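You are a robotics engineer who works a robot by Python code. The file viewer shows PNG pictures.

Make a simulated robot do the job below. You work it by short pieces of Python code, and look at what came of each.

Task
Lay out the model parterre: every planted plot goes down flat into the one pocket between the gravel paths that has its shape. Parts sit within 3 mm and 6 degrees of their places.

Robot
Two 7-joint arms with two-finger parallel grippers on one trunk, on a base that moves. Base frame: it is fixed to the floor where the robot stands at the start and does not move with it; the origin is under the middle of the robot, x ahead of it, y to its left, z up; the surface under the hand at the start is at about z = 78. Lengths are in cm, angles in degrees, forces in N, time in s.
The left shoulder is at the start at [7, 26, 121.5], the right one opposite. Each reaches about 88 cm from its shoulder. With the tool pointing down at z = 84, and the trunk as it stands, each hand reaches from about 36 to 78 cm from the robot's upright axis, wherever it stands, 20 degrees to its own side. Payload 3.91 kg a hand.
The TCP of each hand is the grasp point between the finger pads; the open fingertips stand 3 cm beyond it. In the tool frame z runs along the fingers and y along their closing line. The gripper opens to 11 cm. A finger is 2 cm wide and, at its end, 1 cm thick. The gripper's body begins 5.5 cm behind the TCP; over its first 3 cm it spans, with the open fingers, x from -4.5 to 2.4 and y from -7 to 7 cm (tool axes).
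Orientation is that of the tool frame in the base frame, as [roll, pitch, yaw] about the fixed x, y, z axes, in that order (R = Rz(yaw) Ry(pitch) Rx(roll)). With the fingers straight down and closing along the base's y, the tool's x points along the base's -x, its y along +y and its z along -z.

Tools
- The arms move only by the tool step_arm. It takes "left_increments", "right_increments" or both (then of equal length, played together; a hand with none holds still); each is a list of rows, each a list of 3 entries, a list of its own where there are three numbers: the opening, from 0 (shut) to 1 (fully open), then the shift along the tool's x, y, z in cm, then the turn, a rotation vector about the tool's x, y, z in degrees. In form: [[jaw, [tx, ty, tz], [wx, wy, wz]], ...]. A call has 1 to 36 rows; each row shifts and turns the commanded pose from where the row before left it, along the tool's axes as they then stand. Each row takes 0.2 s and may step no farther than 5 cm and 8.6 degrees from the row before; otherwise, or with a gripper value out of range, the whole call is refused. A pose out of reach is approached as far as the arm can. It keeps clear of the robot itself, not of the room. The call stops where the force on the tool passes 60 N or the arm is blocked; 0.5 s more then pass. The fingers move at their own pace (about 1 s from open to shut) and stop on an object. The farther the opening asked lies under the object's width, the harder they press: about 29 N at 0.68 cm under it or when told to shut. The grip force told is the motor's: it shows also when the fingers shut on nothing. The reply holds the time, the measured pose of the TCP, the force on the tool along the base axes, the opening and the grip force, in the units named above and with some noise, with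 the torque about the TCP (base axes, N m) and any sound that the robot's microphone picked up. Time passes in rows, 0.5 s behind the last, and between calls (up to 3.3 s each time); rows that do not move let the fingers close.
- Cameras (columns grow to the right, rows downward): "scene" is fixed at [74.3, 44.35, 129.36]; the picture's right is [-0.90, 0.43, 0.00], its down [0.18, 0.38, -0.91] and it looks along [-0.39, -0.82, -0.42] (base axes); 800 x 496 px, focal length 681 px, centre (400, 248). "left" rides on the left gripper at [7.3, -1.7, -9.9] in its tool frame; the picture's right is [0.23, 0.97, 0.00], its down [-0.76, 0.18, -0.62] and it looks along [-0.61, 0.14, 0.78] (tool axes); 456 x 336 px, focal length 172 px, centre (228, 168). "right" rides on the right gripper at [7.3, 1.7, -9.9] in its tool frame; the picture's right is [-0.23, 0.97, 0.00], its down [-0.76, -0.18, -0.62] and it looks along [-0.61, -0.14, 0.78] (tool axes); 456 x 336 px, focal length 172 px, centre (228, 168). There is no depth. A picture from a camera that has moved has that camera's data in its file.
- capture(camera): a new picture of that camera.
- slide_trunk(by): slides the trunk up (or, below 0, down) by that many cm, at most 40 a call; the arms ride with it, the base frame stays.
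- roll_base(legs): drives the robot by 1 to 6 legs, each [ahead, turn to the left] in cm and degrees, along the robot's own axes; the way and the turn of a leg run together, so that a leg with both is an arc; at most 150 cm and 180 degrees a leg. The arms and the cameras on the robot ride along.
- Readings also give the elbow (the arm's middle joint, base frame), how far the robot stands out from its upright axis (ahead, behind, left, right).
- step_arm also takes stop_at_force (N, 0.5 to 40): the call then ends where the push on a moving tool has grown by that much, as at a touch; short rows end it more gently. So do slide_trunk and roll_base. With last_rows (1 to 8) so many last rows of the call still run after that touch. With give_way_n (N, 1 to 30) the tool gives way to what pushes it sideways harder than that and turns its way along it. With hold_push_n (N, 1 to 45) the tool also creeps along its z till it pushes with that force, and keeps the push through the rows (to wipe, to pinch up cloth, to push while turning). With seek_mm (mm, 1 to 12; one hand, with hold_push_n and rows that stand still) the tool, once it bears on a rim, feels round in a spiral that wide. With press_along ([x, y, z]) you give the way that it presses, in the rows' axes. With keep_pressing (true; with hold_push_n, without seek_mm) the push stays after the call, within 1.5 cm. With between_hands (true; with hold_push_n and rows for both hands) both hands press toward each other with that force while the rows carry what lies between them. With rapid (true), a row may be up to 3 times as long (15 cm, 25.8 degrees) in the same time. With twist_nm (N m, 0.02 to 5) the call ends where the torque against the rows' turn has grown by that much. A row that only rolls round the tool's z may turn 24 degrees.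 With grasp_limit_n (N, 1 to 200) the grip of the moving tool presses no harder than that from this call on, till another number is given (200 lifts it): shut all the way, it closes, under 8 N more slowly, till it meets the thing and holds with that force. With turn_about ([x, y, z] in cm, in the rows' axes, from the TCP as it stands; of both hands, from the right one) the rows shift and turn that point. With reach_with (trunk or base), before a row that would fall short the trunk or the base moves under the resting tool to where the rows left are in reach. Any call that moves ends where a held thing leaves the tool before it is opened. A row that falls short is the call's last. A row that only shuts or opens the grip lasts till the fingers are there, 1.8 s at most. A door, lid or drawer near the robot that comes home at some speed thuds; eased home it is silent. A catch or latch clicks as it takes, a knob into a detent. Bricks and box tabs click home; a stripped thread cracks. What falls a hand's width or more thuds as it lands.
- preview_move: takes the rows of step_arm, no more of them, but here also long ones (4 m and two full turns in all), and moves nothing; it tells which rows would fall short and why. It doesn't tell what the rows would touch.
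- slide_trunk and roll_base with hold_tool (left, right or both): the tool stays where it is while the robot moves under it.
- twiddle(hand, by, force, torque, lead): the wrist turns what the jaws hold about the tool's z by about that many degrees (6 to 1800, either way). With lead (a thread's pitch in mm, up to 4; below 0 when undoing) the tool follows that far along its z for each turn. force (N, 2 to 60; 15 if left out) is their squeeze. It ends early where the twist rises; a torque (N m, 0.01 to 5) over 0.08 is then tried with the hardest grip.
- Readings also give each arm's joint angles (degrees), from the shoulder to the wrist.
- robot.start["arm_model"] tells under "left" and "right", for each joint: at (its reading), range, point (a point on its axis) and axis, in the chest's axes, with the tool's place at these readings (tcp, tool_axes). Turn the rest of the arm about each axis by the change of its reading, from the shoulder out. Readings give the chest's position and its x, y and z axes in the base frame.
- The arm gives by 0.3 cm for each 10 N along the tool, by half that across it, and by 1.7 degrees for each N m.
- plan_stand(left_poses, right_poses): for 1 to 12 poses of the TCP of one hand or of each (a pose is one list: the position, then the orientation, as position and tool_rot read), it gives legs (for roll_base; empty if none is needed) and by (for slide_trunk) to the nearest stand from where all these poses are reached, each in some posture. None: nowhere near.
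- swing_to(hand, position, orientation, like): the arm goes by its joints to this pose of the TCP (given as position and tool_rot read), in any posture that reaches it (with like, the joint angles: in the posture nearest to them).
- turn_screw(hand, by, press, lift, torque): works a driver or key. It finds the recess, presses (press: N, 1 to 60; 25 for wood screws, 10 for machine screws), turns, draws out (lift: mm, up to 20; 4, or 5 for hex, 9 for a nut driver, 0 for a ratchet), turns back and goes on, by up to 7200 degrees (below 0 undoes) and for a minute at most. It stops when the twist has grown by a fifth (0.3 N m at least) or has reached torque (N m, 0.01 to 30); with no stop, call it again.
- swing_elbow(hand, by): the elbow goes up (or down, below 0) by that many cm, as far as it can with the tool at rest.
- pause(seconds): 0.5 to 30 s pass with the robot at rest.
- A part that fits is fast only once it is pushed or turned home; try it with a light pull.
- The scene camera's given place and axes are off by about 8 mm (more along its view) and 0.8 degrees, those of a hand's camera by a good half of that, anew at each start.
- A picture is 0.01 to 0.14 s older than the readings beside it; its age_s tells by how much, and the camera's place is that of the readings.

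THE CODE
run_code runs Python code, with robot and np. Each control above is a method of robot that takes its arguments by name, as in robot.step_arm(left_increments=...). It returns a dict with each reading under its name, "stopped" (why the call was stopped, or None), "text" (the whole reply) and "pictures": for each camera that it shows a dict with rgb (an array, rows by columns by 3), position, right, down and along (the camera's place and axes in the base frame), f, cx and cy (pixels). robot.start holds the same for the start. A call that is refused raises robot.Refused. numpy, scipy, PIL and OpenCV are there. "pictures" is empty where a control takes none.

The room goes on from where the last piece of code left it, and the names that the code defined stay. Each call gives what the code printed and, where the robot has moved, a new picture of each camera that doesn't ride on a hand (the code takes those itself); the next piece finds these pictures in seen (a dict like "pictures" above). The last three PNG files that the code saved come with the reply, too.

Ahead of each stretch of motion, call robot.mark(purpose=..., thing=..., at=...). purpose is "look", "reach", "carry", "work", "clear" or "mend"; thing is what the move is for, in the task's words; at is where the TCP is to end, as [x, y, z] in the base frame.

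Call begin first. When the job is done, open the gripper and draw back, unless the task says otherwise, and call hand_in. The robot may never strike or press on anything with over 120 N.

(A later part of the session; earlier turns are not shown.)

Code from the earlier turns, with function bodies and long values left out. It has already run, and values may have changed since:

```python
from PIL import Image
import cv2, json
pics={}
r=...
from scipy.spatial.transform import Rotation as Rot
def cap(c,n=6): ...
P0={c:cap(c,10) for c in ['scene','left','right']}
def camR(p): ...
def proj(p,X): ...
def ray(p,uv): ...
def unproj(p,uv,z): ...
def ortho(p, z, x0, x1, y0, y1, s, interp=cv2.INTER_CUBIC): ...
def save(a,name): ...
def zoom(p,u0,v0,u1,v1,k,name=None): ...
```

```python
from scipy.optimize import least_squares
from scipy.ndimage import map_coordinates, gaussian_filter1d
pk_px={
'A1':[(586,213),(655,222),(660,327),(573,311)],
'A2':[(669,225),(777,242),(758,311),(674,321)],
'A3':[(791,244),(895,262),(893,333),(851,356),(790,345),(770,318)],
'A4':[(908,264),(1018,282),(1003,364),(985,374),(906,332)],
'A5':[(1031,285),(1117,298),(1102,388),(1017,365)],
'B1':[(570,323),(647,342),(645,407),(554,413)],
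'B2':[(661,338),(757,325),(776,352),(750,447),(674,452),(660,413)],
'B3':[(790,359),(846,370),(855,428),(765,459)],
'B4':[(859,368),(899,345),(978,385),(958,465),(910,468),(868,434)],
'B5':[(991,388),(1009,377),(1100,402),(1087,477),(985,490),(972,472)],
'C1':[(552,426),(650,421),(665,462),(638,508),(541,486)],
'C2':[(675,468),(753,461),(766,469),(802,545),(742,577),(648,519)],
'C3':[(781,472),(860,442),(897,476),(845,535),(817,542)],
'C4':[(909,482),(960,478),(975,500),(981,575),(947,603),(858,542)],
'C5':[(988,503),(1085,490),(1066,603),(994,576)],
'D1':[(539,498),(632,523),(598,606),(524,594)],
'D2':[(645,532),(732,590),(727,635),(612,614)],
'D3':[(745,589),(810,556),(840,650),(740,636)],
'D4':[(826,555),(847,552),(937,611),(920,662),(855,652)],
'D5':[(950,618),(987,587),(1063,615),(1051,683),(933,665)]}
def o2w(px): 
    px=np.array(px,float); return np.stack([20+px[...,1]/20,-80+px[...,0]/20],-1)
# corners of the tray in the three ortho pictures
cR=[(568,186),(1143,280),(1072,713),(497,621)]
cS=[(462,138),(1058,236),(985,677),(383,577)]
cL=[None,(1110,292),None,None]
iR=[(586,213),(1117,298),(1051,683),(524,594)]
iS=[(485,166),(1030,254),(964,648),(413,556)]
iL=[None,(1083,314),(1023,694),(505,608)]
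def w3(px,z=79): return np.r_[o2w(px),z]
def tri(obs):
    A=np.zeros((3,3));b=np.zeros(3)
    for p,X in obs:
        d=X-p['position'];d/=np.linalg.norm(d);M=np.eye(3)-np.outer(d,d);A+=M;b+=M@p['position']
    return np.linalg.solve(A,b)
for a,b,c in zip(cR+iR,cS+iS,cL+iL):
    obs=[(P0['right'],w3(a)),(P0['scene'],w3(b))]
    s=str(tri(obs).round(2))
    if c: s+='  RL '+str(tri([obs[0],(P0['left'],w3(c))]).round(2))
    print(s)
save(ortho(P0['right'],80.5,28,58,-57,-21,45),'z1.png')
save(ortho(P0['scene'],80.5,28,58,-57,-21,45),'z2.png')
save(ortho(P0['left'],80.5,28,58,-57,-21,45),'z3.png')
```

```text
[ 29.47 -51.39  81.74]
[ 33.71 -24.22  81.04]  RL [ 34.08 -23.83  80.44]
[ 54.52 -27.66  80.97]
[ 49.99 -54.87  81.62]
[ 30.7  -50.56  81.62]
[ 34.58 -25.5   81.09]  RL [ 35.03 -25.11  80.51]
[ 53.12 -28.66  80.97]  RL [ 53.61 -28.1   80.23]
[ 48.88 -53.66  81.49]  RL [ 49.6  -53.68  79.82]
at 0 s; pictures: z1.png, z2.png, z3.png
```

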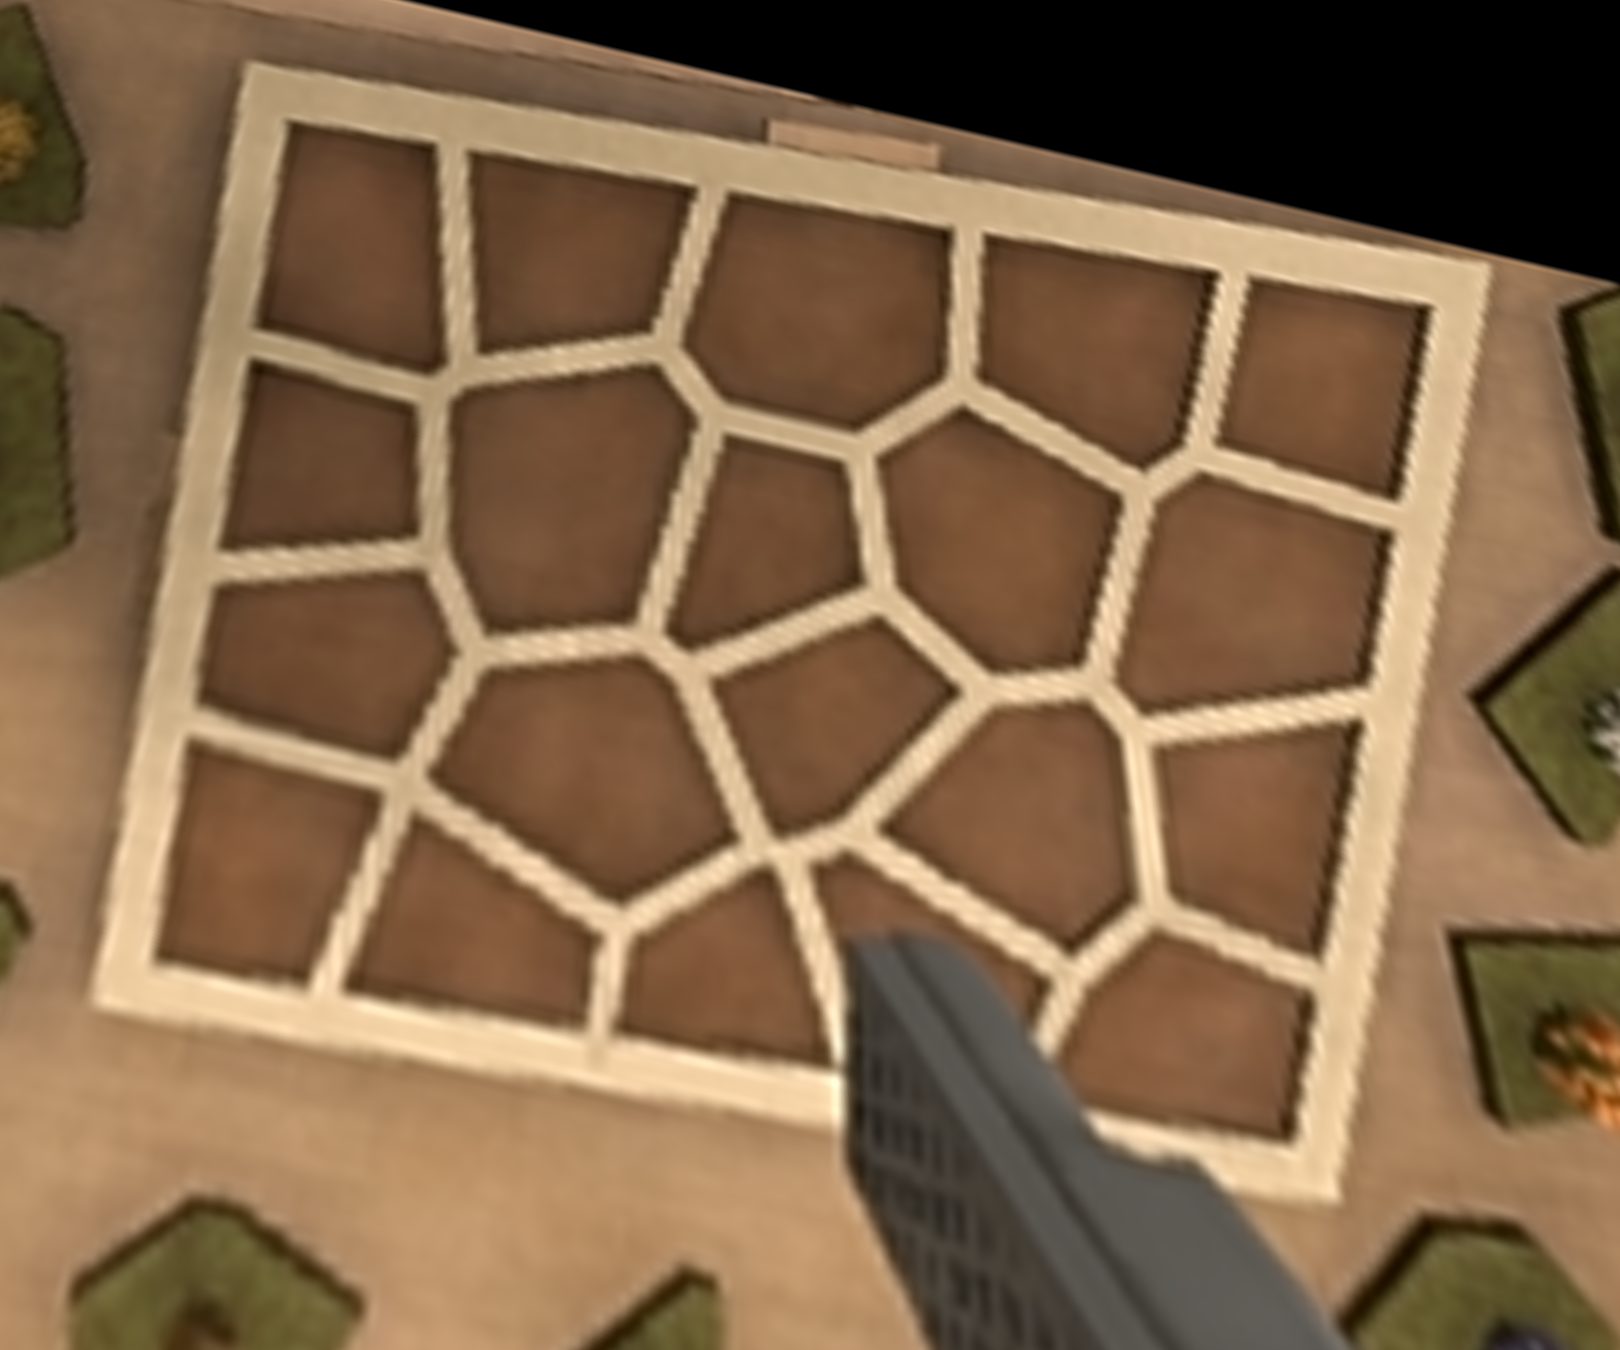

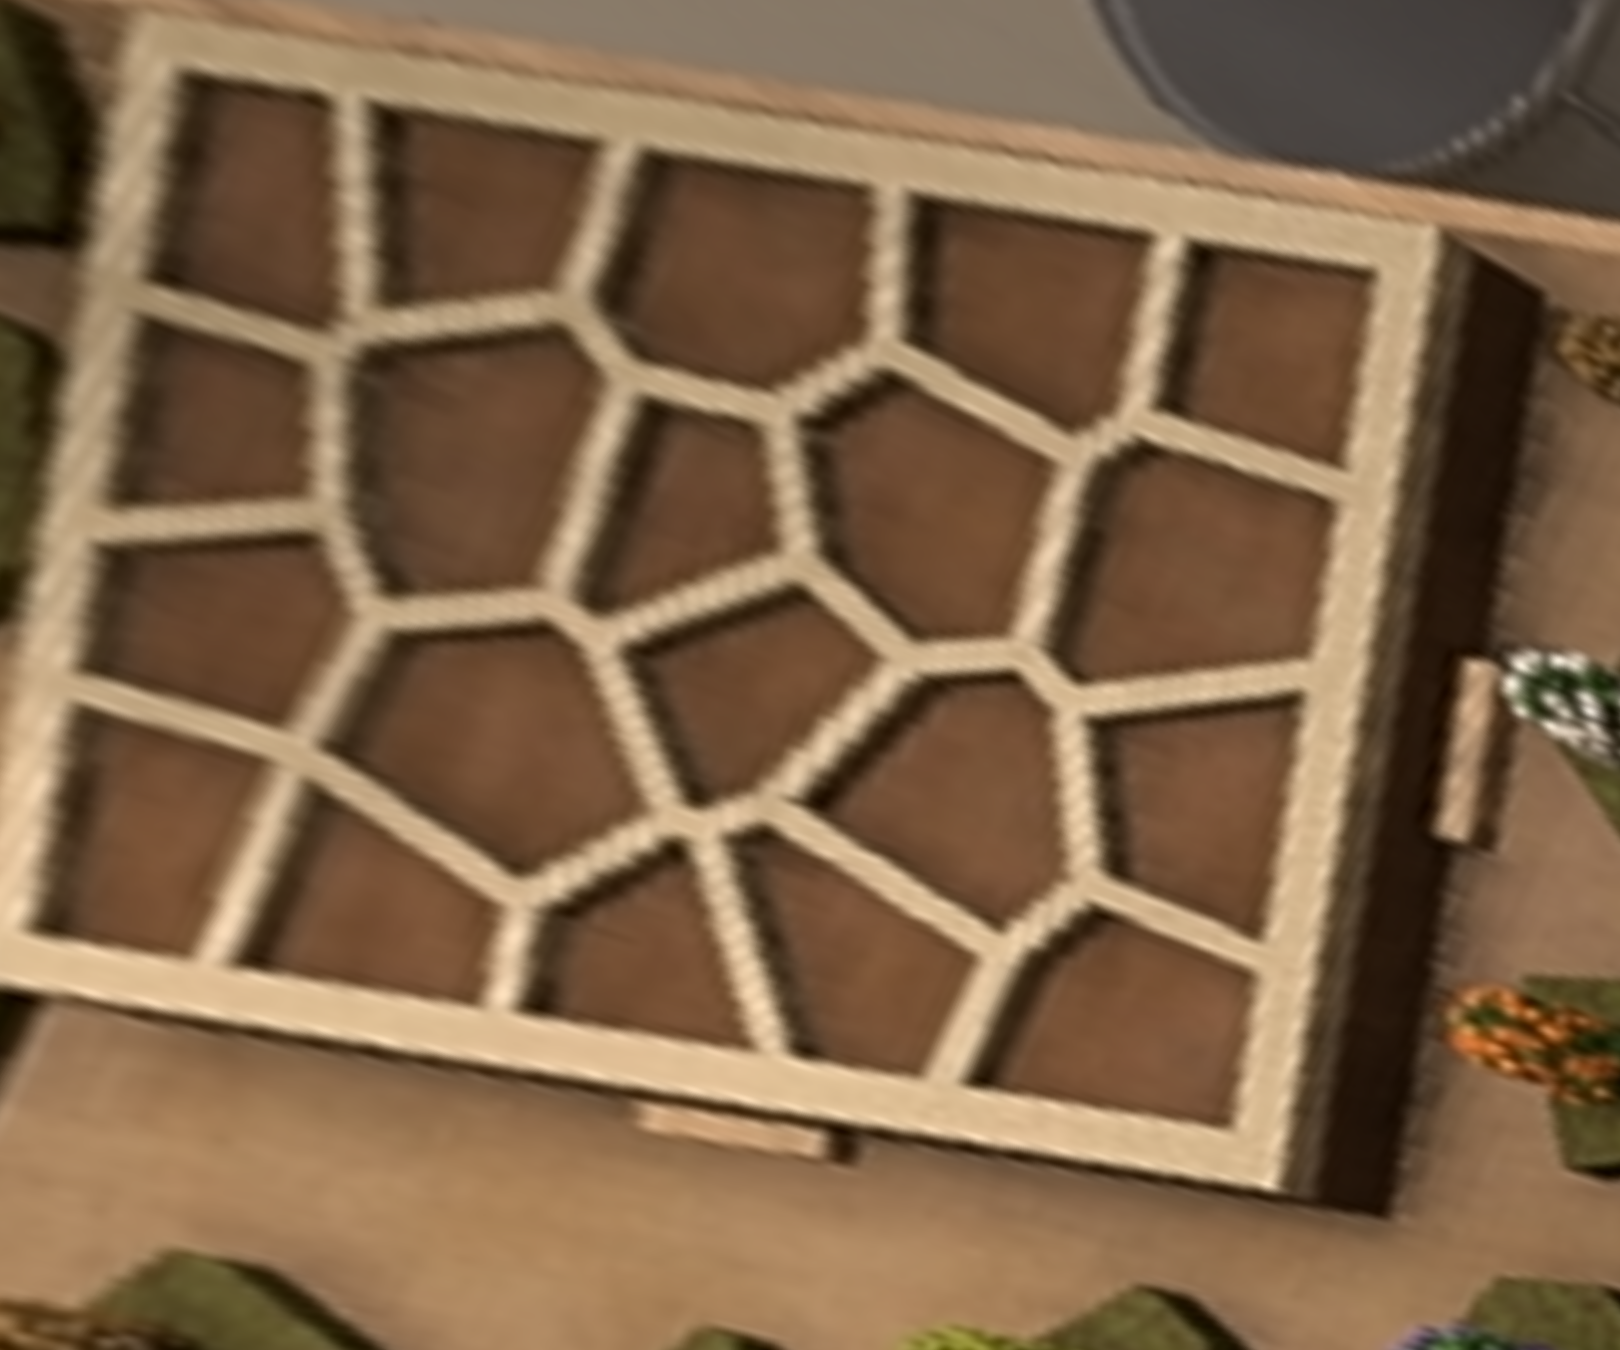

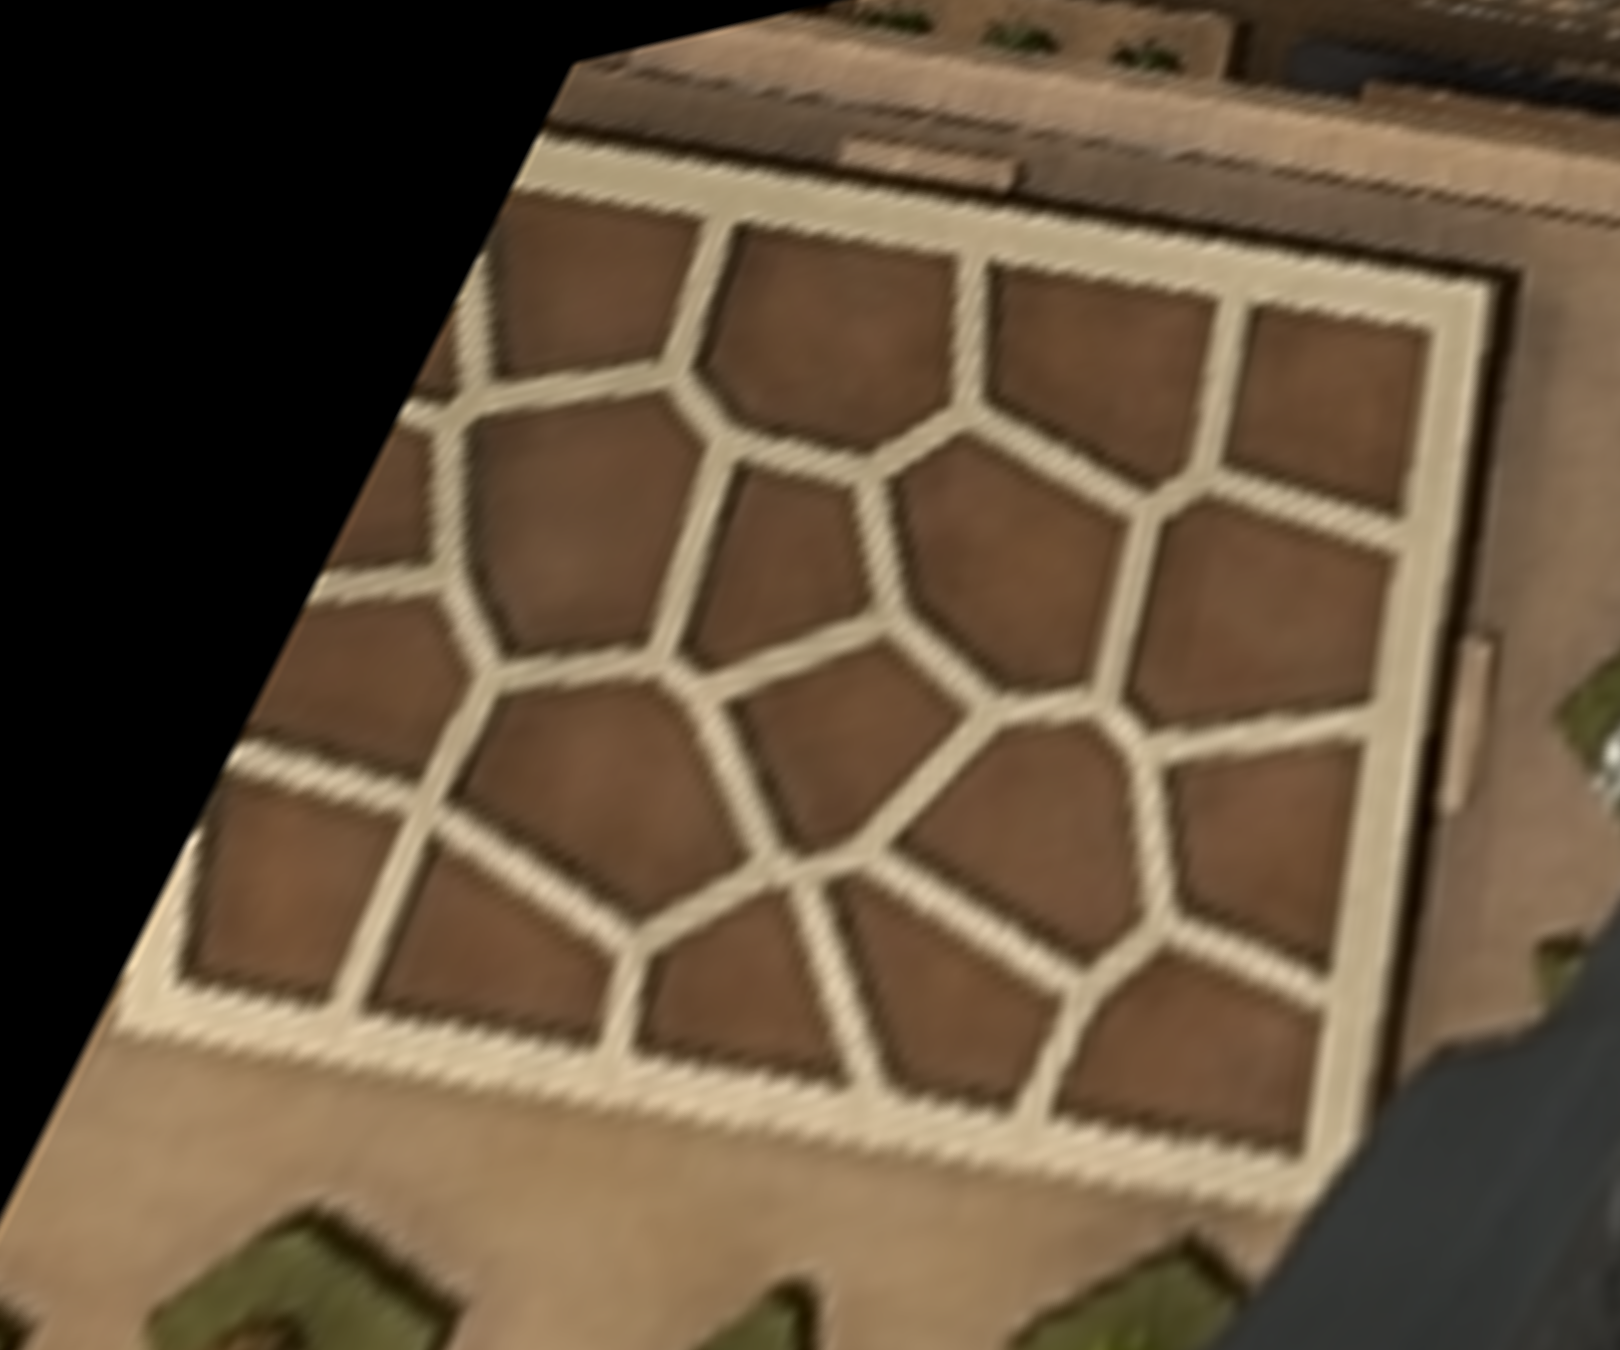

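```python
N={'t1':(452,147),'t2':(712,187),'t3':(967,228),'t4':(1233,270),'n1':(463,378),'n1b':(435,390),'n2':(667,347),'n3':(712,418),'n4':(862,447),'n5':(962,388),'n6':(1143,488),'n7':(1197,457),'r1':(1405,513),'l1':(250,343),'n8':(433,552),'l2':(215,568),'n9':(475,652),'n10':(648,638),'n11':(693,670),'n12':(885,597),'n13':(983,690),'n14':(1098,685),'n15':(1138,732),'r2':(1370,700),'l3':(190,722),'n16':(407,780),'n17':(615,922),'n18':(765,855),'n18b':(787,855),'n19':(858,832),'n20':(1072,972),'n21':(1155,912),'r3':(1320,975),'b1':(322,992),'b2':(600,1035),'b3':(843,1073),'b4':(1035,1103)}
W=[('A1','A2','t1','n1'),('A2','A3','t2','n2'),('A3','A4','t3','n5'),('A4','A5','t4','n7'),('A1','B1','l1','n1b'),('A2','B2','n1','n2'),('A3','B2','n2','n3'),('A3','B3','n3','n4'),('A3','B4','n4','n5'),('A4','B4','n5','n6'),('A4','B5','n6','n7'),('A5','B5','n7','r1'),('B1','B2','n1b','n8'),('B2','B3','n3','n10'),('B3','B4','n4','n12'),('B4','B5','n6','n14'),('B1','C1','l2','n8'),('B2','C1','n8','n9'),('B2','C2','n9','n10'),('B3','C2','n10','n11'),('B3','C3','n11','n12'),('B4','C3','n12','n13'),('B4','C4','n13','n14'),('B5','C4','n14','n15'),('B5','C5','n15','r2'),('C1','C2','n9','n16'),('C2','C3','n11','n18'),('C3','C4','n13','n19'),('C4','C5','n15','n21'),('C1','D1','l3','n16'),('C2','D2','n16','n17'),('C2','D3','n17','n18'),('C3','D4','n18b','n19'),('C4','D4','n19','n20'),('C4','D5','n20','n21'),('C5','D5','n21','r3'),('D1','D2','n16','b1'),('D2','D3','n17','b2'),('D3','D4','n18b','b3'),('D4','D5','n20','b4')]
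names=list(pk_px)
def z1w(px): return np.array([28+px[1]/45,-57+px[0]/45])
cen0={k:unproj(P0['right'],proj(P0['right'],np.r_[o2w(v).mean(0),79]),80.5)[:2] for k,v in pk_px.items()}
def vres(s):
    S=dict(zip(names,s.reshape(-1,2)));r=[]
    for a,b,p,q in W:
        n=S[b]-S[a];n=n/np.linalg.norm(n);m=(S[a]+S[b])/2
        r+=[(z1w(N[p])-m)@n,(z1w(N[q])-m)@n]
    return np.array(r)
s0=np.array([cen0[k] for k in names]).ravel()
o=least_squares(vres,s0); print('voronoi rms',np.sqrt(np.mean(o.fun**2)),np.abs(o.fun).max())
print((o.x-s0).reshape(-1,2).round(2))
seeds0=o.x.reshape(-1,2)
```

```text
voronoi rms 0.05127078774789794 0.16449012671216845
[[-0.32  0.18]
 [-0.77 -0.67]
 [-0.48  0.37]
 [-0.86 -0.1 ]
 [-0.41  0.3 ]
 [ 0.91 -0.84]
 [ 0.14  0.44]
 [ 0.7   0.01]
 [-0.2  -0.29]
 [ 0.23  0.8 ]
 [-0.83 -0.94]
 [ 0.58  0.18]
 [-0.77 -0.13]
 [ 0.83 -1.02]
 [-0.3   0.93]
 [ 0.12 -0.75]
 [ 0.63 -0.15]
 [ 1.01  0.24]
 [-0.1   0.15]
 [ 0.92  0.55]]
at 0 s; pictures: none, as the robot has not moved
```

```python
def R2(a): c,s=np.cos(a),np.sin(a); return np.array([[c,-s],[s,c]])
def rv(v): return Rot.from_rotvec(v).as_matrix()
def clip_poly(hp):
    # hp: list of (n,d,tag): n.x<=d ; returns vertices and tag of edge i->i+1
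    V=[np.array(v,float) for v in [(-99,-99),(99,-99),(99,99),(-99,99)]];T=[None]*4
    for n,d,tag in hp:
        V2=[];T2=[]
        for i in range(len(V)):
            a,b=V[i],V[(i+1)%len(V)];da,db=a@n-d,b@n-d
            if da<=0:
                V2.append(a);T2.append(T[i])
                if db>0: V2.append(a+(b-a)*da/(da-db));T2.append(tag)
            elif db<=0: V2.append(a+(b-a)*da/(da-db));T2.append(T[i])
        V,T=V2,T2
    return np.array(V),T
# tray frame
ic=np.array([z1w(q) for q in [(288,122),(1430,303),(1297,1143),(155,962)]])
tc=ic.mean(0); d=(ic[3]-ic[0]+ic[2]-ic[1])/2; tth=np.arctan2(d[1],d[0])
ha=np.linalg.norm(d)/2; hb=np.linalg.norm(ic[1]-ic[0])/2
print(tc,np.degrees(tth),ha,hb)
L0=[]
for a,b,p,q in W:
    A=(z1w(N[p])-tc)@R2(tth);B=(z1w(N[q])-tc)@R2(tth);t=(B-A)/np.linalg.norm(B-A);n=np.array([-t[1],t[0]])
    if n@((cen0[b]-cen0[a])@R2(tth))<0:n=-n
    L0.append([np.arctan2(n[1],n[0]),0,*(A+B)/2])
L0=np.array(L0); Lmid=L0[:,2:].copy()
M={'tray':np.array([*tc,tth,80.6]),'dims':np.array([ha,hb,1.1,0.6]),'lines':L0[:,:2].copy(),
   'cam_scene':np.zeros(6),'cam_left':np.zeros(6),'cam_right':np.zeros(6),
   'in_scene':np.zeros(3),'in_left':np.zeros(3),'in_right':np.zeros(3)}  # in: df/f, k1, edge bias px
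def edge_lines(M):
    # all half planes (n points from dark to gravel) : arrays n,d
    a=M['lines'][:,0];n=np.stack([np.cos(a),np.sin(a)],1);d=(n*Lmid).sum(1)+M['lines'][:,1]
    ha,hb,fr,w=M['dims']
    nr=np.array([[1,0],[-1,0],[0,1],[0,-1.]]);dr=np.array([ha,ha,hb,hb])
    return np.vstack([n,-n,nr,-nr]),np.r_[d-w/2,-d-w/2,dr,-(dr+fr)]
nW=len(W)
def pocket(M,k,inset=0):
    n,d=edge_lines(M);hp=[]
    for i,(a,b,_,_) in enumerate(W):
        if a==k:hp.append((n[i],d[i]-inset,i))
        if b==k:hp.append((n[nW+i],d[nW+i]-inset,nW+i))
    for j in range(4):hp.append((n[2*nW+j],d[2*nW+j]-inset,2*nW+j))
    return clip_poly(hp)
def t2w(M,V,z=None):
    t=M['tray'];V=np.asarray(V);Q=V@R2(t[2]).T+t[:2]
    return np.concatenate([Q,np.full(Q.shape[:-1]+(1,),t[3] if z is None else z)],-1)
def fixcam(M,p,dv=None):
    R=p.get('R')
    if R is None: R=p['R']=camR(p)
    c=M['cam_'+p['cam']];pos=p['position']+R@c[:3];R=R@rv(c[3:])
    if dv is not None: pos=pos+dv[:3];R=rv(dv[3:])@R
    return {'position':pos,'R':R,'f':p['f']*(1+M['in_'+p['cam']][0]),'k1':M['in_'+p['cam']][1],'cx':p['cx'],'cy':p['cy'],'rgb':p['rgb'],'cam':p['cam']}
def proj(p,X):
    R=p['R'] if 'R' in p else camR(p)
    d=(np.asarray(X,float)-p['position'])@R;z=np.maximum(d[...,2],1e-3)
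    x=d[...,0]/z;y=d[...,1]/z;g=1+p.get('k1',0)*np.minimum(x*x+y*y,4)
    return np.stack([p['cx']+p['f']*x*g,p['cy']+p['f']*y*g],-1)
def ray(p,uv):
    R=p['R'] if 'R' in p else camR(p)
    uv=np.asarray(uv,float);x0=(uv[...,0]-p['cx'])/p['f'];y0=(uv[...,1]-p['cy'])/p['f'];x,y=x0,y0
    k=p.get('k1',0)
    if k:
        for _ in range(4): g=1+k*(x*x+y*y);x,y=x0/g,y0/g
    return np.stack([x,y,np.ones_like(x)],-1)@R.T
def prep(p):
    if 'gray' in p: return
    im=p['rgb'].astype(np.float32)
    p['gray']=im@np.array([.3,.5,.2],np.float32)
    b=cv2.GaussianBlur(im,(0,0),1.0)
    m=((b[...,0]-b[...,2])<0.16*b[...,0]+2)&(np.abs(b[...,1]-b[...,2])<0.16*b[...,0]+2)
    m=cv2.morphologyEx(m.astype(np.uint8),cv2.MORPH_OPEN,np.ones((3,3),np.uint8))
    p['grip']=cv2.dilate(m,np.ones((7,7),np.uint8))>0 if p['cam']!='scene' else np.zeros(m.shape,bool)
def samp(img,uv):
    uv=uv.astype(np.float32);sh=uv.shape[:-1];u=uv.reshape(-1,sh[-1],2) if len(sh)>1 else uv[None]
    o=cv2.remap(img.astype(np.float32),u[...,0]-.5,u[...,1]-.5,cv2.INTER_CUBIC,borderMode=cv2.BORDER_REPLICATE)
    return o.reshape(sh+img.shape[2:])
def seg_samples(c,A,B,n3,trim=1.5,step=1.0):
    a,b=proj(c,A),proj(c,B);Lp=np.linalg.norm(b-a)
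    if Lp<2*trim+0.5 or Lp>1500 or min((A-c['position'])@c['R'][:,2],(B-c['position'])@c['R'][:,2])<2: return None
    k=max(int((Lp-2*trim)/step),1);t=(trim+(np.arange(k)+.5)*(Lp-2*trim)/k)/Lp
    za,zb=(A-c['position'])@c['R'][:,2],(B-c['position'])@c['R'][:,2]
    t=t*za/(t*za+(1-t)*zb)
    X=A+(B-A)*t[:,None];uv=proj(c,X);tt=(b-a)/Lp;nn=np.array([-tt[1],tt[0]])
    if (proj(c,X[0]+n3*0.05)-uv[0])@nn<0:nn=-nn
    H,Wd=c['rgb'].shape[:2];ok=(uv[:,0]>4)&(uv[:,0]<Wd-4)&(uv[:,1]>4)&(uv[:,1]<H-4)
    if not ok.any(): return None
    return X[ok],uv[ok],nn
def find_edge(img,uv,nn,rad,sg=0.45):
    s=np.arange(-rad-1.5,rad+1.51,0.25)
    pr=samp(img,uv[:,None,:]+s[None,:,None]*nn)
    g=gaussian_filter1d(pr,sg/0.25,axis=1,order=1,mode='nearest')/0.25
    gi=g[:,6:-6];j=gi.argmax(1);ok=(j>0)&(j<gi.shape[1]-1);j=j+6;i=np.arange(len(j))
    y0,y1,y2=g[i,j-1],g[i,j],g[i,j+1];off=0.5*(y0-y2)/np.minimum(y0-2*y1+y2,-1e-6)
    return s[j]+np.clip(off,-1,1)*0.25,y1,ok
def tray_segs(M):
    S=[]
    for k in names:
        V,T=pocket(M,k)
        for i in range(len(V)):S.append((V[i],V[(i+1)%len(V)],T[i]))
    ha,hb,fr,w=M['dims'];a,b=ha+fr,hb+fr
    S+=[(np.array([a,-b]),np.array([a,b]),2*nW+4),(np.array([-a,-b]),np.array([-a,b]),2*nW+5),(np.array([-a,b]),np.array([a,b]),2*nW+6),(np.array([-a,-b]),np.array([a,-b]),2*nW+7)]
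    return S
def meas_tray(M,p,rad=2,dv=None,occ=None,outer=False):
    prep(p);c=fixcam(M,p,dv);n,d=edge_lines(M);U=[];I=[]
    for A,B,tag in tray_segs(M):
        if tag>=2*nW+4 and not outer: continue
        n3=np.r_[R2(M['tray'][2])@n[tag],0]
        r=seg_samples(c,t2w(M,A),t2w(M,B),n3)
        if r is None: continue
        X,uv,nn=r;s,g,ok=find_edge(p['gray'],uv,nn,rad)
        q=uv+s[:,None]*nn;qi=q.astype(int).clip(0,[p['gray'].shape[1]-1,p['gray'].shape[0]-1])
        ok&=(g>12)&~p['grip'][qi[:,1],qi[:,0]]
        if occ is not None: ok&=~occ[qi[:,1],qi[:,0]]
        U.append(q[ok]);I.append(np.full(ok.sum(),tag))
    return np.vstack(U),np.concatenate(I)
def line_res(c,uv,n,d,z):
    # signed px distance of image points from world lines n.x=d in the plane z
    X=unproj(c,uv,z);e=(X[:,:2]*n).sum(1)-d
    n3=np.c_[n,np.zeros(len(n))];t3=np.c_[-n[:,1],n[:,0],np.zeros(len(n))]
    u0=proj(c,X);a=proj(c,X+n3*.01)-u0;b=proj(c,X+t3*.01)-u0
    return e*np.abs(a[:,0]*b[:,1]-a[:,1]*b[:,0])/np.maximum(np.linalg.norm(b,axis=1),1e-9)/.01
def tray_res(M,p,ob,dv=None):
    c=fixcam(M,p,dv);n,d=edge_lines(M);t=M['tray'];nw=n@R2(t[2]).T;dw=d+nw@t[:2]
    return line_res(c,ob[0],nw[ob[1]],dw[ob[1]],t[3])-M['in_'+p['cam']][2]
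def pack(M,keys): return np.concatenate([M[k].ravel() for k in keys])
def unpack(M,keys,x):
    M=dict(M);i=0
    for k in keys: s=M[k].size;M[k]=x[i:i+s].reshape(M[k].shape);i+=s
    return M
# first align scene and left with clicked nodes
clk={'right':[(N[k],N[k]) for k in ['t1','t4','b1','n21','n12','l3','r1']],
'scene':[(N['t1'],(350,95)),(N['t4'],(1170,235)),(N['b1'],(212,962)),(N['n21'],(1088,885)),(N['n12'],(802,563)),(N['l3'],(70,685)),(N['r1'],(1350,487)),(N['b4'],(942,1082)),(N['n9'],(378,615))],
'left':[(N['t2'],(720,218)),(N['t4'],(1235,298)),(N['b1'],(347,1012)),(N['n21'],(1160,922)),(N['n12'],(893,622)),(N['r1'],(1402,535)),(N['b4'],(1033,1120)),(N['n9'],(488,678))]}
def campri(M):
    r=[M['cam_scene']/[.6,.6,1.0,.01,.01,.01]]
    for c in ['left','right']: r.append(M['cam_'+c]/[.3,.3,.5,.006,.006,.006])
    return np.concatenate(r)
keys=['tray','cam_scene','cam_left','cam_right']
def f(x):
    m=unpack(M,keys,x[:-1]);r=[]
    for c in clk:
        cc=fixcam(m,P0[c])
        for a,b in clk[c]:
            r.append((proj(cc,t2w(m,x[-1]*(z1w(a)-tc)@R2(tth)))-proj(P0[c],np.r_[z1w(b),80.5]))/0.4)
    return np.concatenate(r+[campri(m)])
o=least_squares(f,np.r_[pack(M,keys),1]);M=unpack(M,keys,o.x[:-1]);sc=o.x[-1]
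Lmid=Lmid*sc;M['dims'][:2]*=sc
print(sc,{k:M[k].round(4) for k in keys},np.abs(o.fun).max())
for it,rad in enumerate([2,1.5,1.25]):
    obs={c:meas_tray(M,P0[c],rad,outer=False) for c in P0}
    keys=['tray','dims','lines','cam_scene','cam_left','cam_right','in_scene','in_left','in_right'];M0=dict(M)
    def f(x):
        m=unpack(M,keys,x)
        r=[tray_res(m,P0[c],obs[c])/0.3 for c in P0]
        r=[np.sign(e)*np.sqrt(2*(np.sqrt(1+e*e)-1)) for e in r]
        return np.concatenate(r+[campri(m),(m['lines']-M0['lines']).ravel()/.2,[(m['dims'][2]-1.1)/.1]]+[m['in_'+c]/[.0005,.0002,.15] for c in P0])
    o=least_squares(f,pack(M,keys),x_scale='jac',max_nfev=15);M=unpack(M,keys,o.x)
    print({c:(len(obs[c][0]),tray_res(M,P0[c],obs[c]).std().round(3)) for c in P0})
print({k:M[k].round(4) for k in keys if k!='lines'})
```

```text
[ 42.05555556 -39.38888889] -8.997143421065063 9.449599900080687 12.84727477466729
0.9942348545123524 {'tray': array([ 42.2956, -39.5654,  -0.1546,  80.4141]), 'cam_scene': array([-3.1270e-01,  1.2640e-01,  1.3546e+00, -8.8000e-03, -1.1000e-03,
       -1.1400e-02]), 'cam_left': array([ 0.2201,  0.0197, -0.5168,  0.0013, -0.0024,  0.0019]), 'cam_right': array([-0.0409,  0.0554,  0.3979, -0.0014,  0.0006, -0.0019])} 2.159186928517016
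{'scene': (1452, np.float64(0.11)), 'left': (1181, np.float64(0.12)), 'right': (1638, np.float64(0.137))}
{'scene': (1468, np.float64(0.11)), 'left': (1195, np.float64(0.12)), 'right': (1640, np.float64(0.126))}
{'scene': (1470, np.float64(0.11)), 'left': (1195, np.float64(0.12)), 'right': (1638, np.float64(0.121))}
{'tray': array([ 42.3499, -39.3196,  -0.1565,  80.4935]), 'dims': array([ 9.4483, 12.8245,  1.1   ,  0.6159]), 'cam_scene': array([-0.5194,  0.0107,  1.4046, -0.0104,  0.0018, -0.0092]), 'cam_left': array([ 2.438e-01,  4.730e-02, -5.245e-01, -2.000e-04, -6.000e-04,
        2.500e-03]), 'cam_right': array([-4.460e-02, -1.150e-02,  3.971e-01, -2.600e-03,  7.600e-03,
       -2.000e-04]), 'in_scene': array([ 0.    , -0.    , -0.1475]), 'in_left': array([ 0.    , -0.    , -0.0933]), 'in_right': array([ 0.    , -0.    , -0.1007])}
at 0 s; pictures: none, as the robot has not moved
```

```python
C0={c:fixcam(M,P0[c]) for c in P0}
a=ortho(C0['scene'],79.3,22,72,-76,-4,22);b=ortho(C0['right'],79.3,22,72,-76,-4,22)
save(a,'z1.png');save(b,'z2.png');save((a+b)/2,'z3.png')
```

```text
at 0 s; pictures: z1.png, z2.png, z3.png
```

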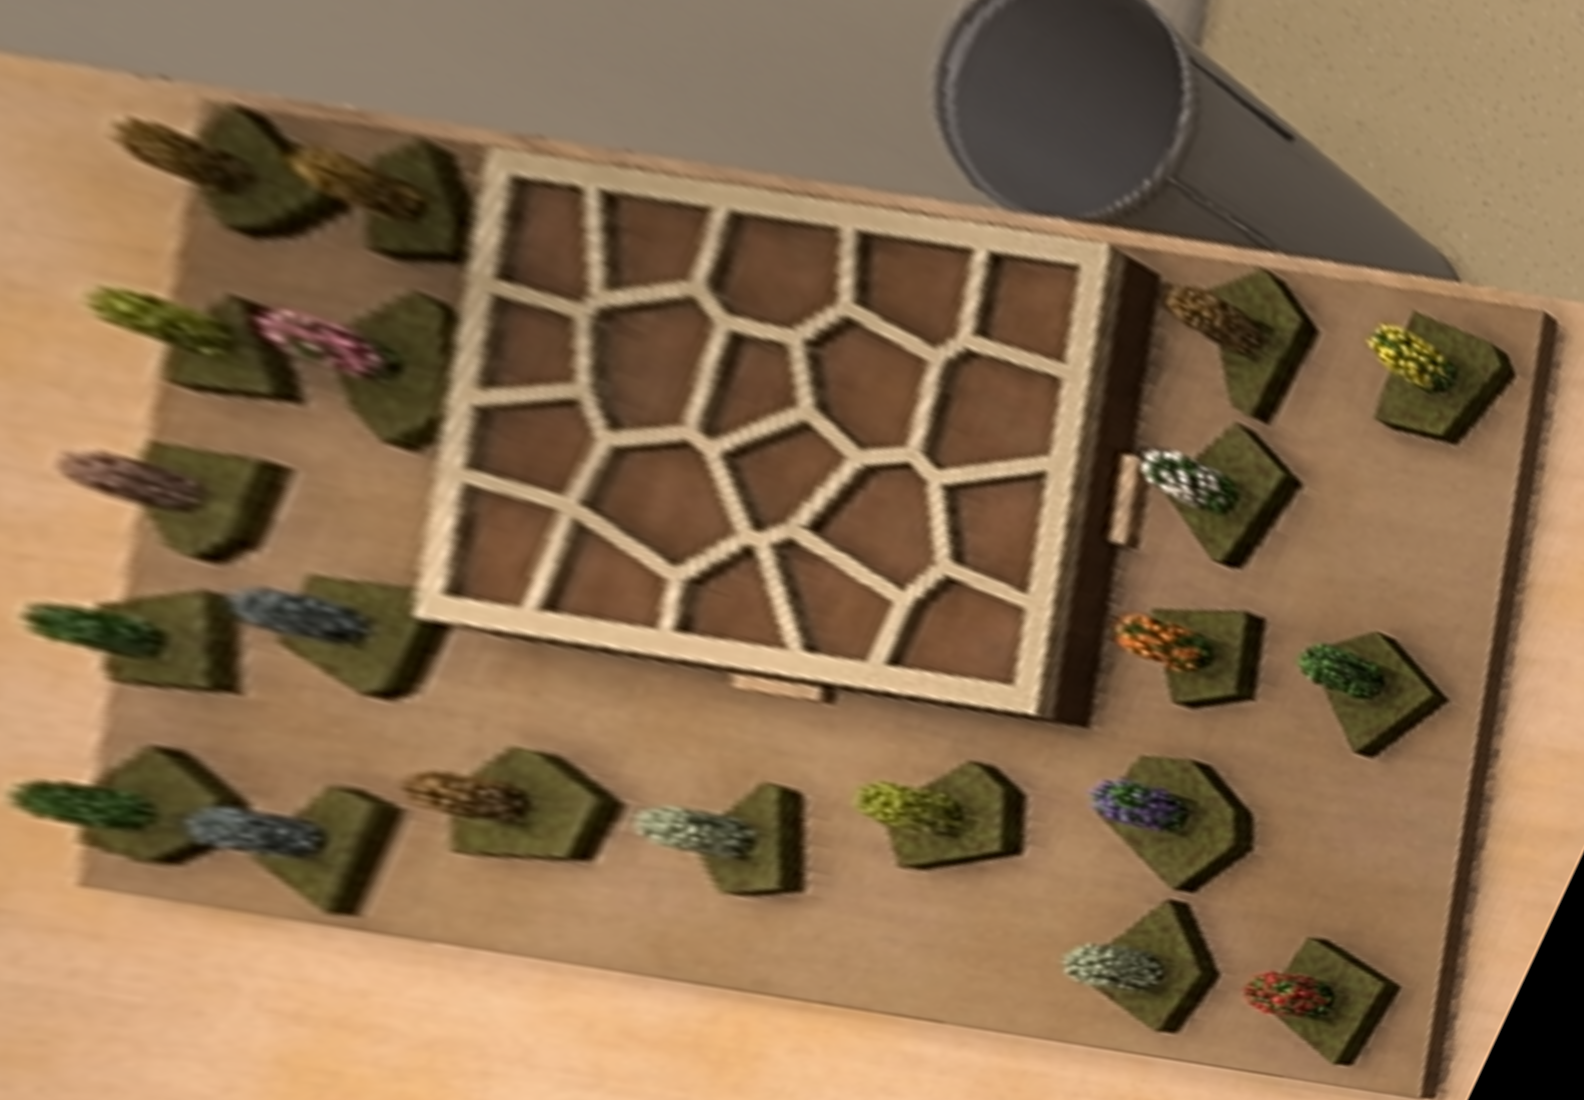

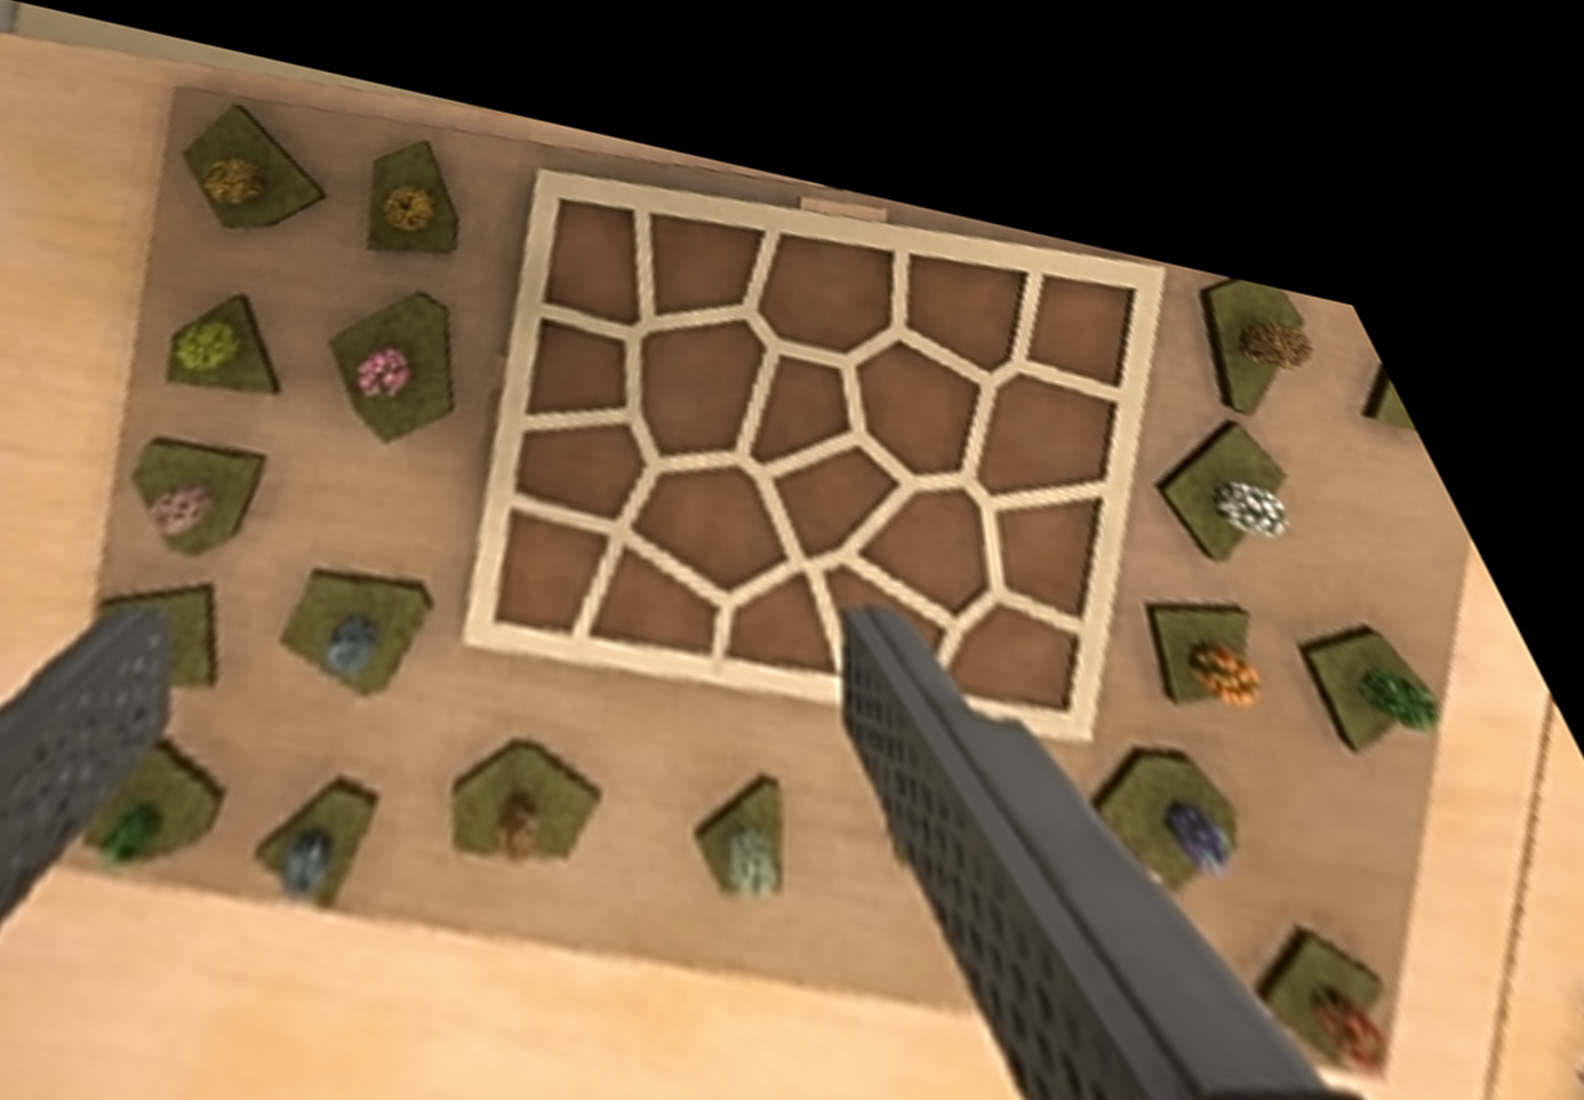

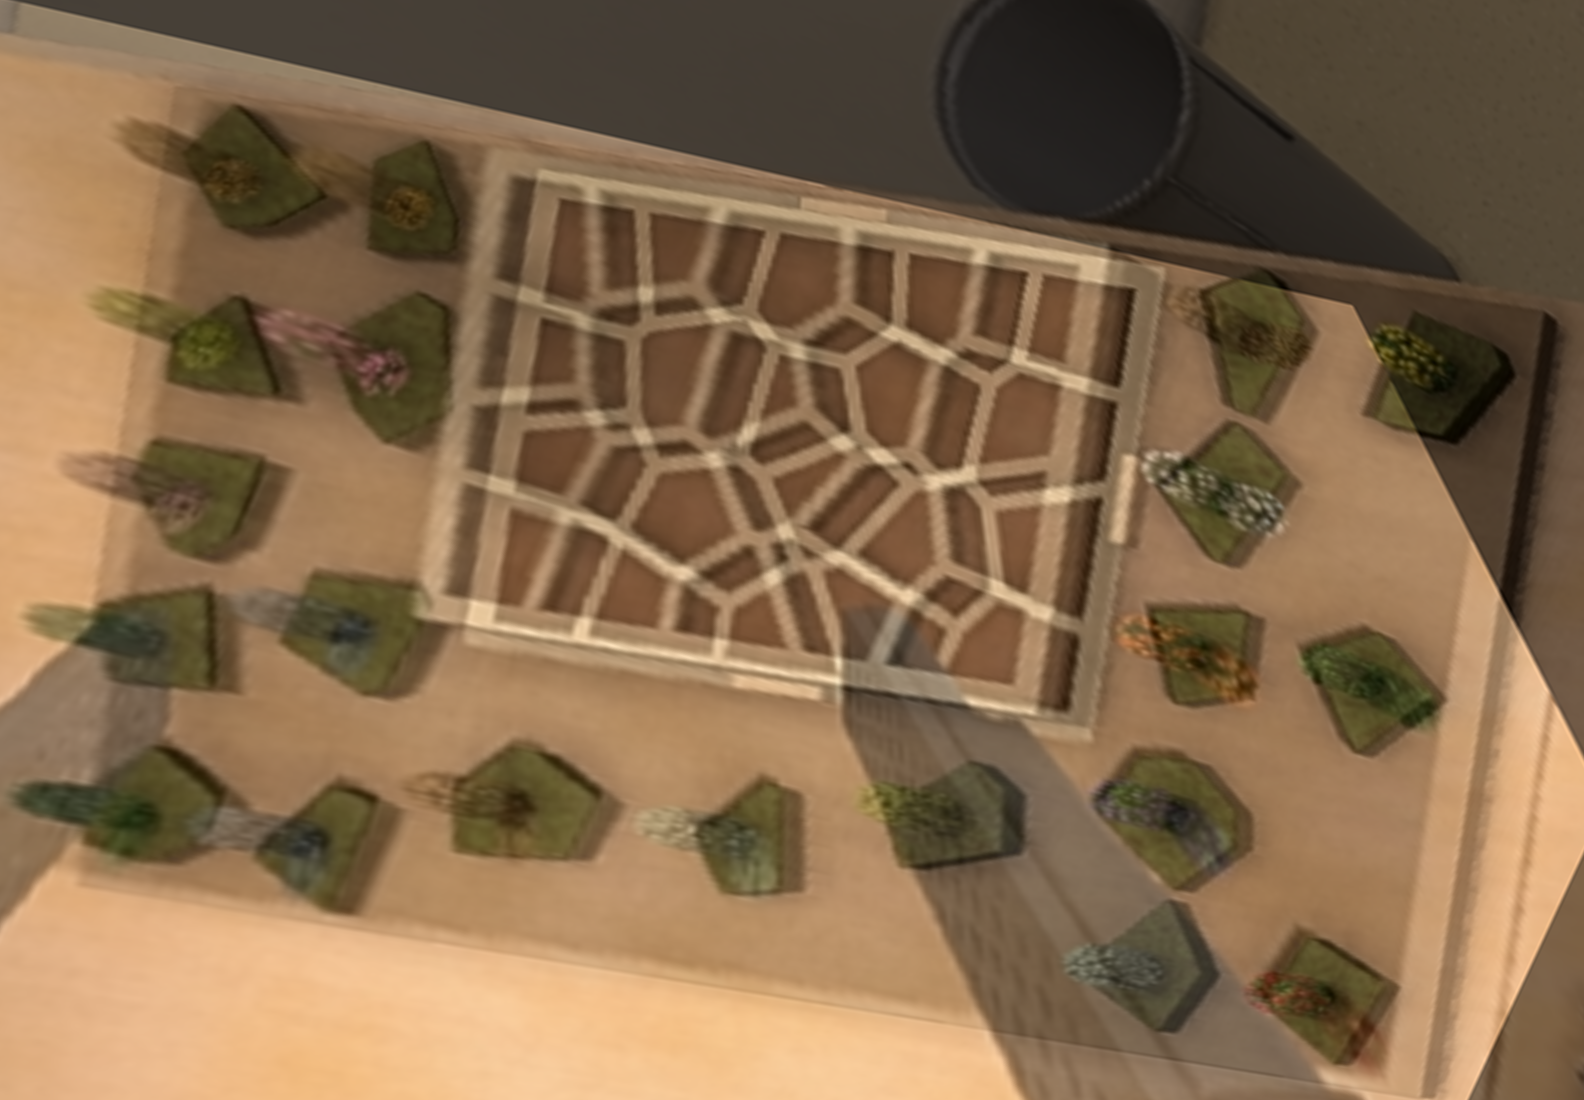

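```python
pc_px={'brownA':[(238,107),(322,196),(272,226),(226,226),(184,153)],
'ochre':[(428,143),(457,215),(453,251),(368,248),(374,163)],
'limeA':[(243,297),(275,392),(168,381),(174,335)],
'pink':[(418,294),(447,309),(453,405),(388,442),(352,400),(331,342)],
'mauve':[(155,442),(262,457),(237,530),(193,555),(172,550),(133,478)],
'greenA':[(208,590),(213,686),(105,680),(98,606)],
'blueA':[(314,574),(420,585),(431,605),(388,682),(365,695),(281,640)],
'greenB':[(160,745),(222,800),(210,830),(150,862),(85,840),(95,780)],
'blueB':[(340,785),(375,797),(330,908),(258,855)],
'brownB':[(520,746),(600,797),(567,858),(453,850),(453,785)],
'sageA':[(765,782),(780,788),(781,890),(725,890),(698,835)],
'limeB':[(972,762),(1003,790),(1003,850),(900,862),(885,810)],
'purple':[(1140,756),(1188,758),(1236,812),(1233,842),(1175,886),(1100,815)],
'sageB':[(1170,900),(1203,965),(1158,1026),(1095,975)],
'red':[(1312,937),(1383,982),(1332,1058),(1270,1000)],
'greenC':[(1372,632),(1435,692),(1357,750),(1310,650)],
'orange':[(1155,609),(1248,610),(1240,695),(1178,700)],
'white':[(1235,425),(1286,476),(1220,560),(1167,490)],
'brownC':[(1260,270),(1303,320),(1250,413),(1238,410),(1210,290)],
'yellow':[(1415,313),(1490,340),(1500,365),(1443,433),(1375,418)]}
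PC={k:np.array([[22+v/22,-76+u/22] for u,v in q]) for k,q in pc_px.items()}
def centroid(V):
    x,y=V.T;x1,y1=np.roll(x,-1),np.roll(y,-1);c=x*y1-x1*y;A=c.sum()/2
    return np.array([((x+x1)*c).sum(),((y+y1)*c).sum()])/(6*A),abs(A)
ang=np.radians(np.arange(360));D=np.stack([np.cos(ang),np.sin(ang)],1)
def supp(V): c,_=centroid(V);return ((V-c)@D.T).max(0)
from scipy.optimize import linear_sum_assignment
pn=list(PC);cost=np.zeros((20,20));rot=np.zeros((20,20))
for j,k in enumerate(names):
    h=supp(pocket(M,k,0.1)[0])
    for i,q in enumerate(pn):
        g=supp(PC[q]);e=[np.sqrt(np.mean((g-np.roll(h,s))**2)) for s in range(360)]
        cost[i,j]=min(e);rot[i,j]=np.argmin(e)
ri,ci=linear_sum_assignment(cost);match={}
for i,j in zip(ri,ci):
    s=np.argsort(cost[i]);match[pn[i]]=names[j]
    print(pn[i],names[j],round(cost[i,j],3),'rot',rot[i,j],'| best',[(names[t],round(float(cost[i,t]),3)) for t in s[:3]],'area',round(centroid(PC[pn[i]])[1],1),round(centroid(pocket(M,names[j])[0])[1],1))
pose0={pn[i]:np.r_[centroid(PC[pn[i]])[0],np.radians(rot[i,j])] for i,j in zip(ri,ci)}
```

```text
brownA D5 0.06 rot 133.0 | best [('D5', 0.06), ('A1', 0.166), ('A3', 0.268)] area 18.9 20.9
ochre C3 0.056 rot 55.0 | best [('C3', 0.056), ('B1', 0.181), ('D2', 0.217)] area 15.4 16.6
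limeA D3 0.07 rot 353.0 | best [('D3', 0.07), ('B1', 0.249), ('B3', 0.257)] area 13.2 15.0
pink B2 0.078 rot 11.0 | best [('B2', 0.078), ('B5', 0.273), ('A3', 0.315)] area 24.6 27.0
mauve C4 0.083 rot 195.0 | best [('C4', 0.083), ('C5', 0.24), ('D5', 0.276)] area 19.9 21.5
greenA D1 0.108 rot 279.0 | best [('D1', 0.108), ('A4', 0.216), ('A3', 0.247)] area 19.2 19.8
blueA B5 0.072 rot 156.0 | best [('B5', 0.072), ('C2', 0.201), ('B2', 0.28)] area 23.9 25.5
greenB B4 0.111 rot 54.0 | best [('B4', 0.111), ('A4', 0.25), ('C2', 0.279)] area 21.3 23.1
blueB D2 0.094 rot 67.0 | best [('D2', 0.094), ('C3', 0.196), ('A4', 0.262)] area 14.3 17.3
brownB C2 0.083 rot 21.0 | best [('C2', 0.083), ('B5', 0.214), ('A3', 0.287)] area 24.1 25.6
sageA B3 0.071 rot 189.0 | best [('B3', 0.071), ('D3', 0.259), ('B1', 0.286)] area 13.1 14.5
limeB C1 0.075 rot 14.0 | best [('C1', 0.075), ('D2', 0.211), ('C3', 0.223)] area 17.1 19.2
purple A3 0.058 rot 137.0 | best [('A3', 0.058), ('B5', 0.272), ('D1', 0.274)] area 22.6 24.9
sageB C5 0.29 rot 131.0 | best [('A2', 0.22), ('B1', 0.263), ('A5', 0.263)] area 13.9 18.5
red A5 0.113 rot 326.0 | best [('A5', 0.113), ('B1', 0.163), ('A2', 0.259)] area 14.5 17.5
greenC A2 0.072 rot 116.0 | best [('A2', 0.072), ('C5', 0.153), ('D2', 0.26)] area 15.9 17.8
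orange B1 0.08 rot 270.0 | best [('B1', 0.08), ('C3', 0.213), ('A5', 0.218)] area 14.1 15.3
white A1 0.127 rot 312.0 | best [('A1', 0.127), ('A5', 0.201), ('C1', 0.211)] area 16.4 19.1
brownC D4 0.076 rot 125.0 | best [('D4', 0.076), ('C1', 0.342), ('B4', 0.389)] area 15.4 17.6
yellow A4 0.035 rot 70.0 | best [('A4', 0.035), ('D1', 0.19), ('D2', 0.22)] area 18.7 20.4
at 0 s; pictures: none, as the robot has not moved
```

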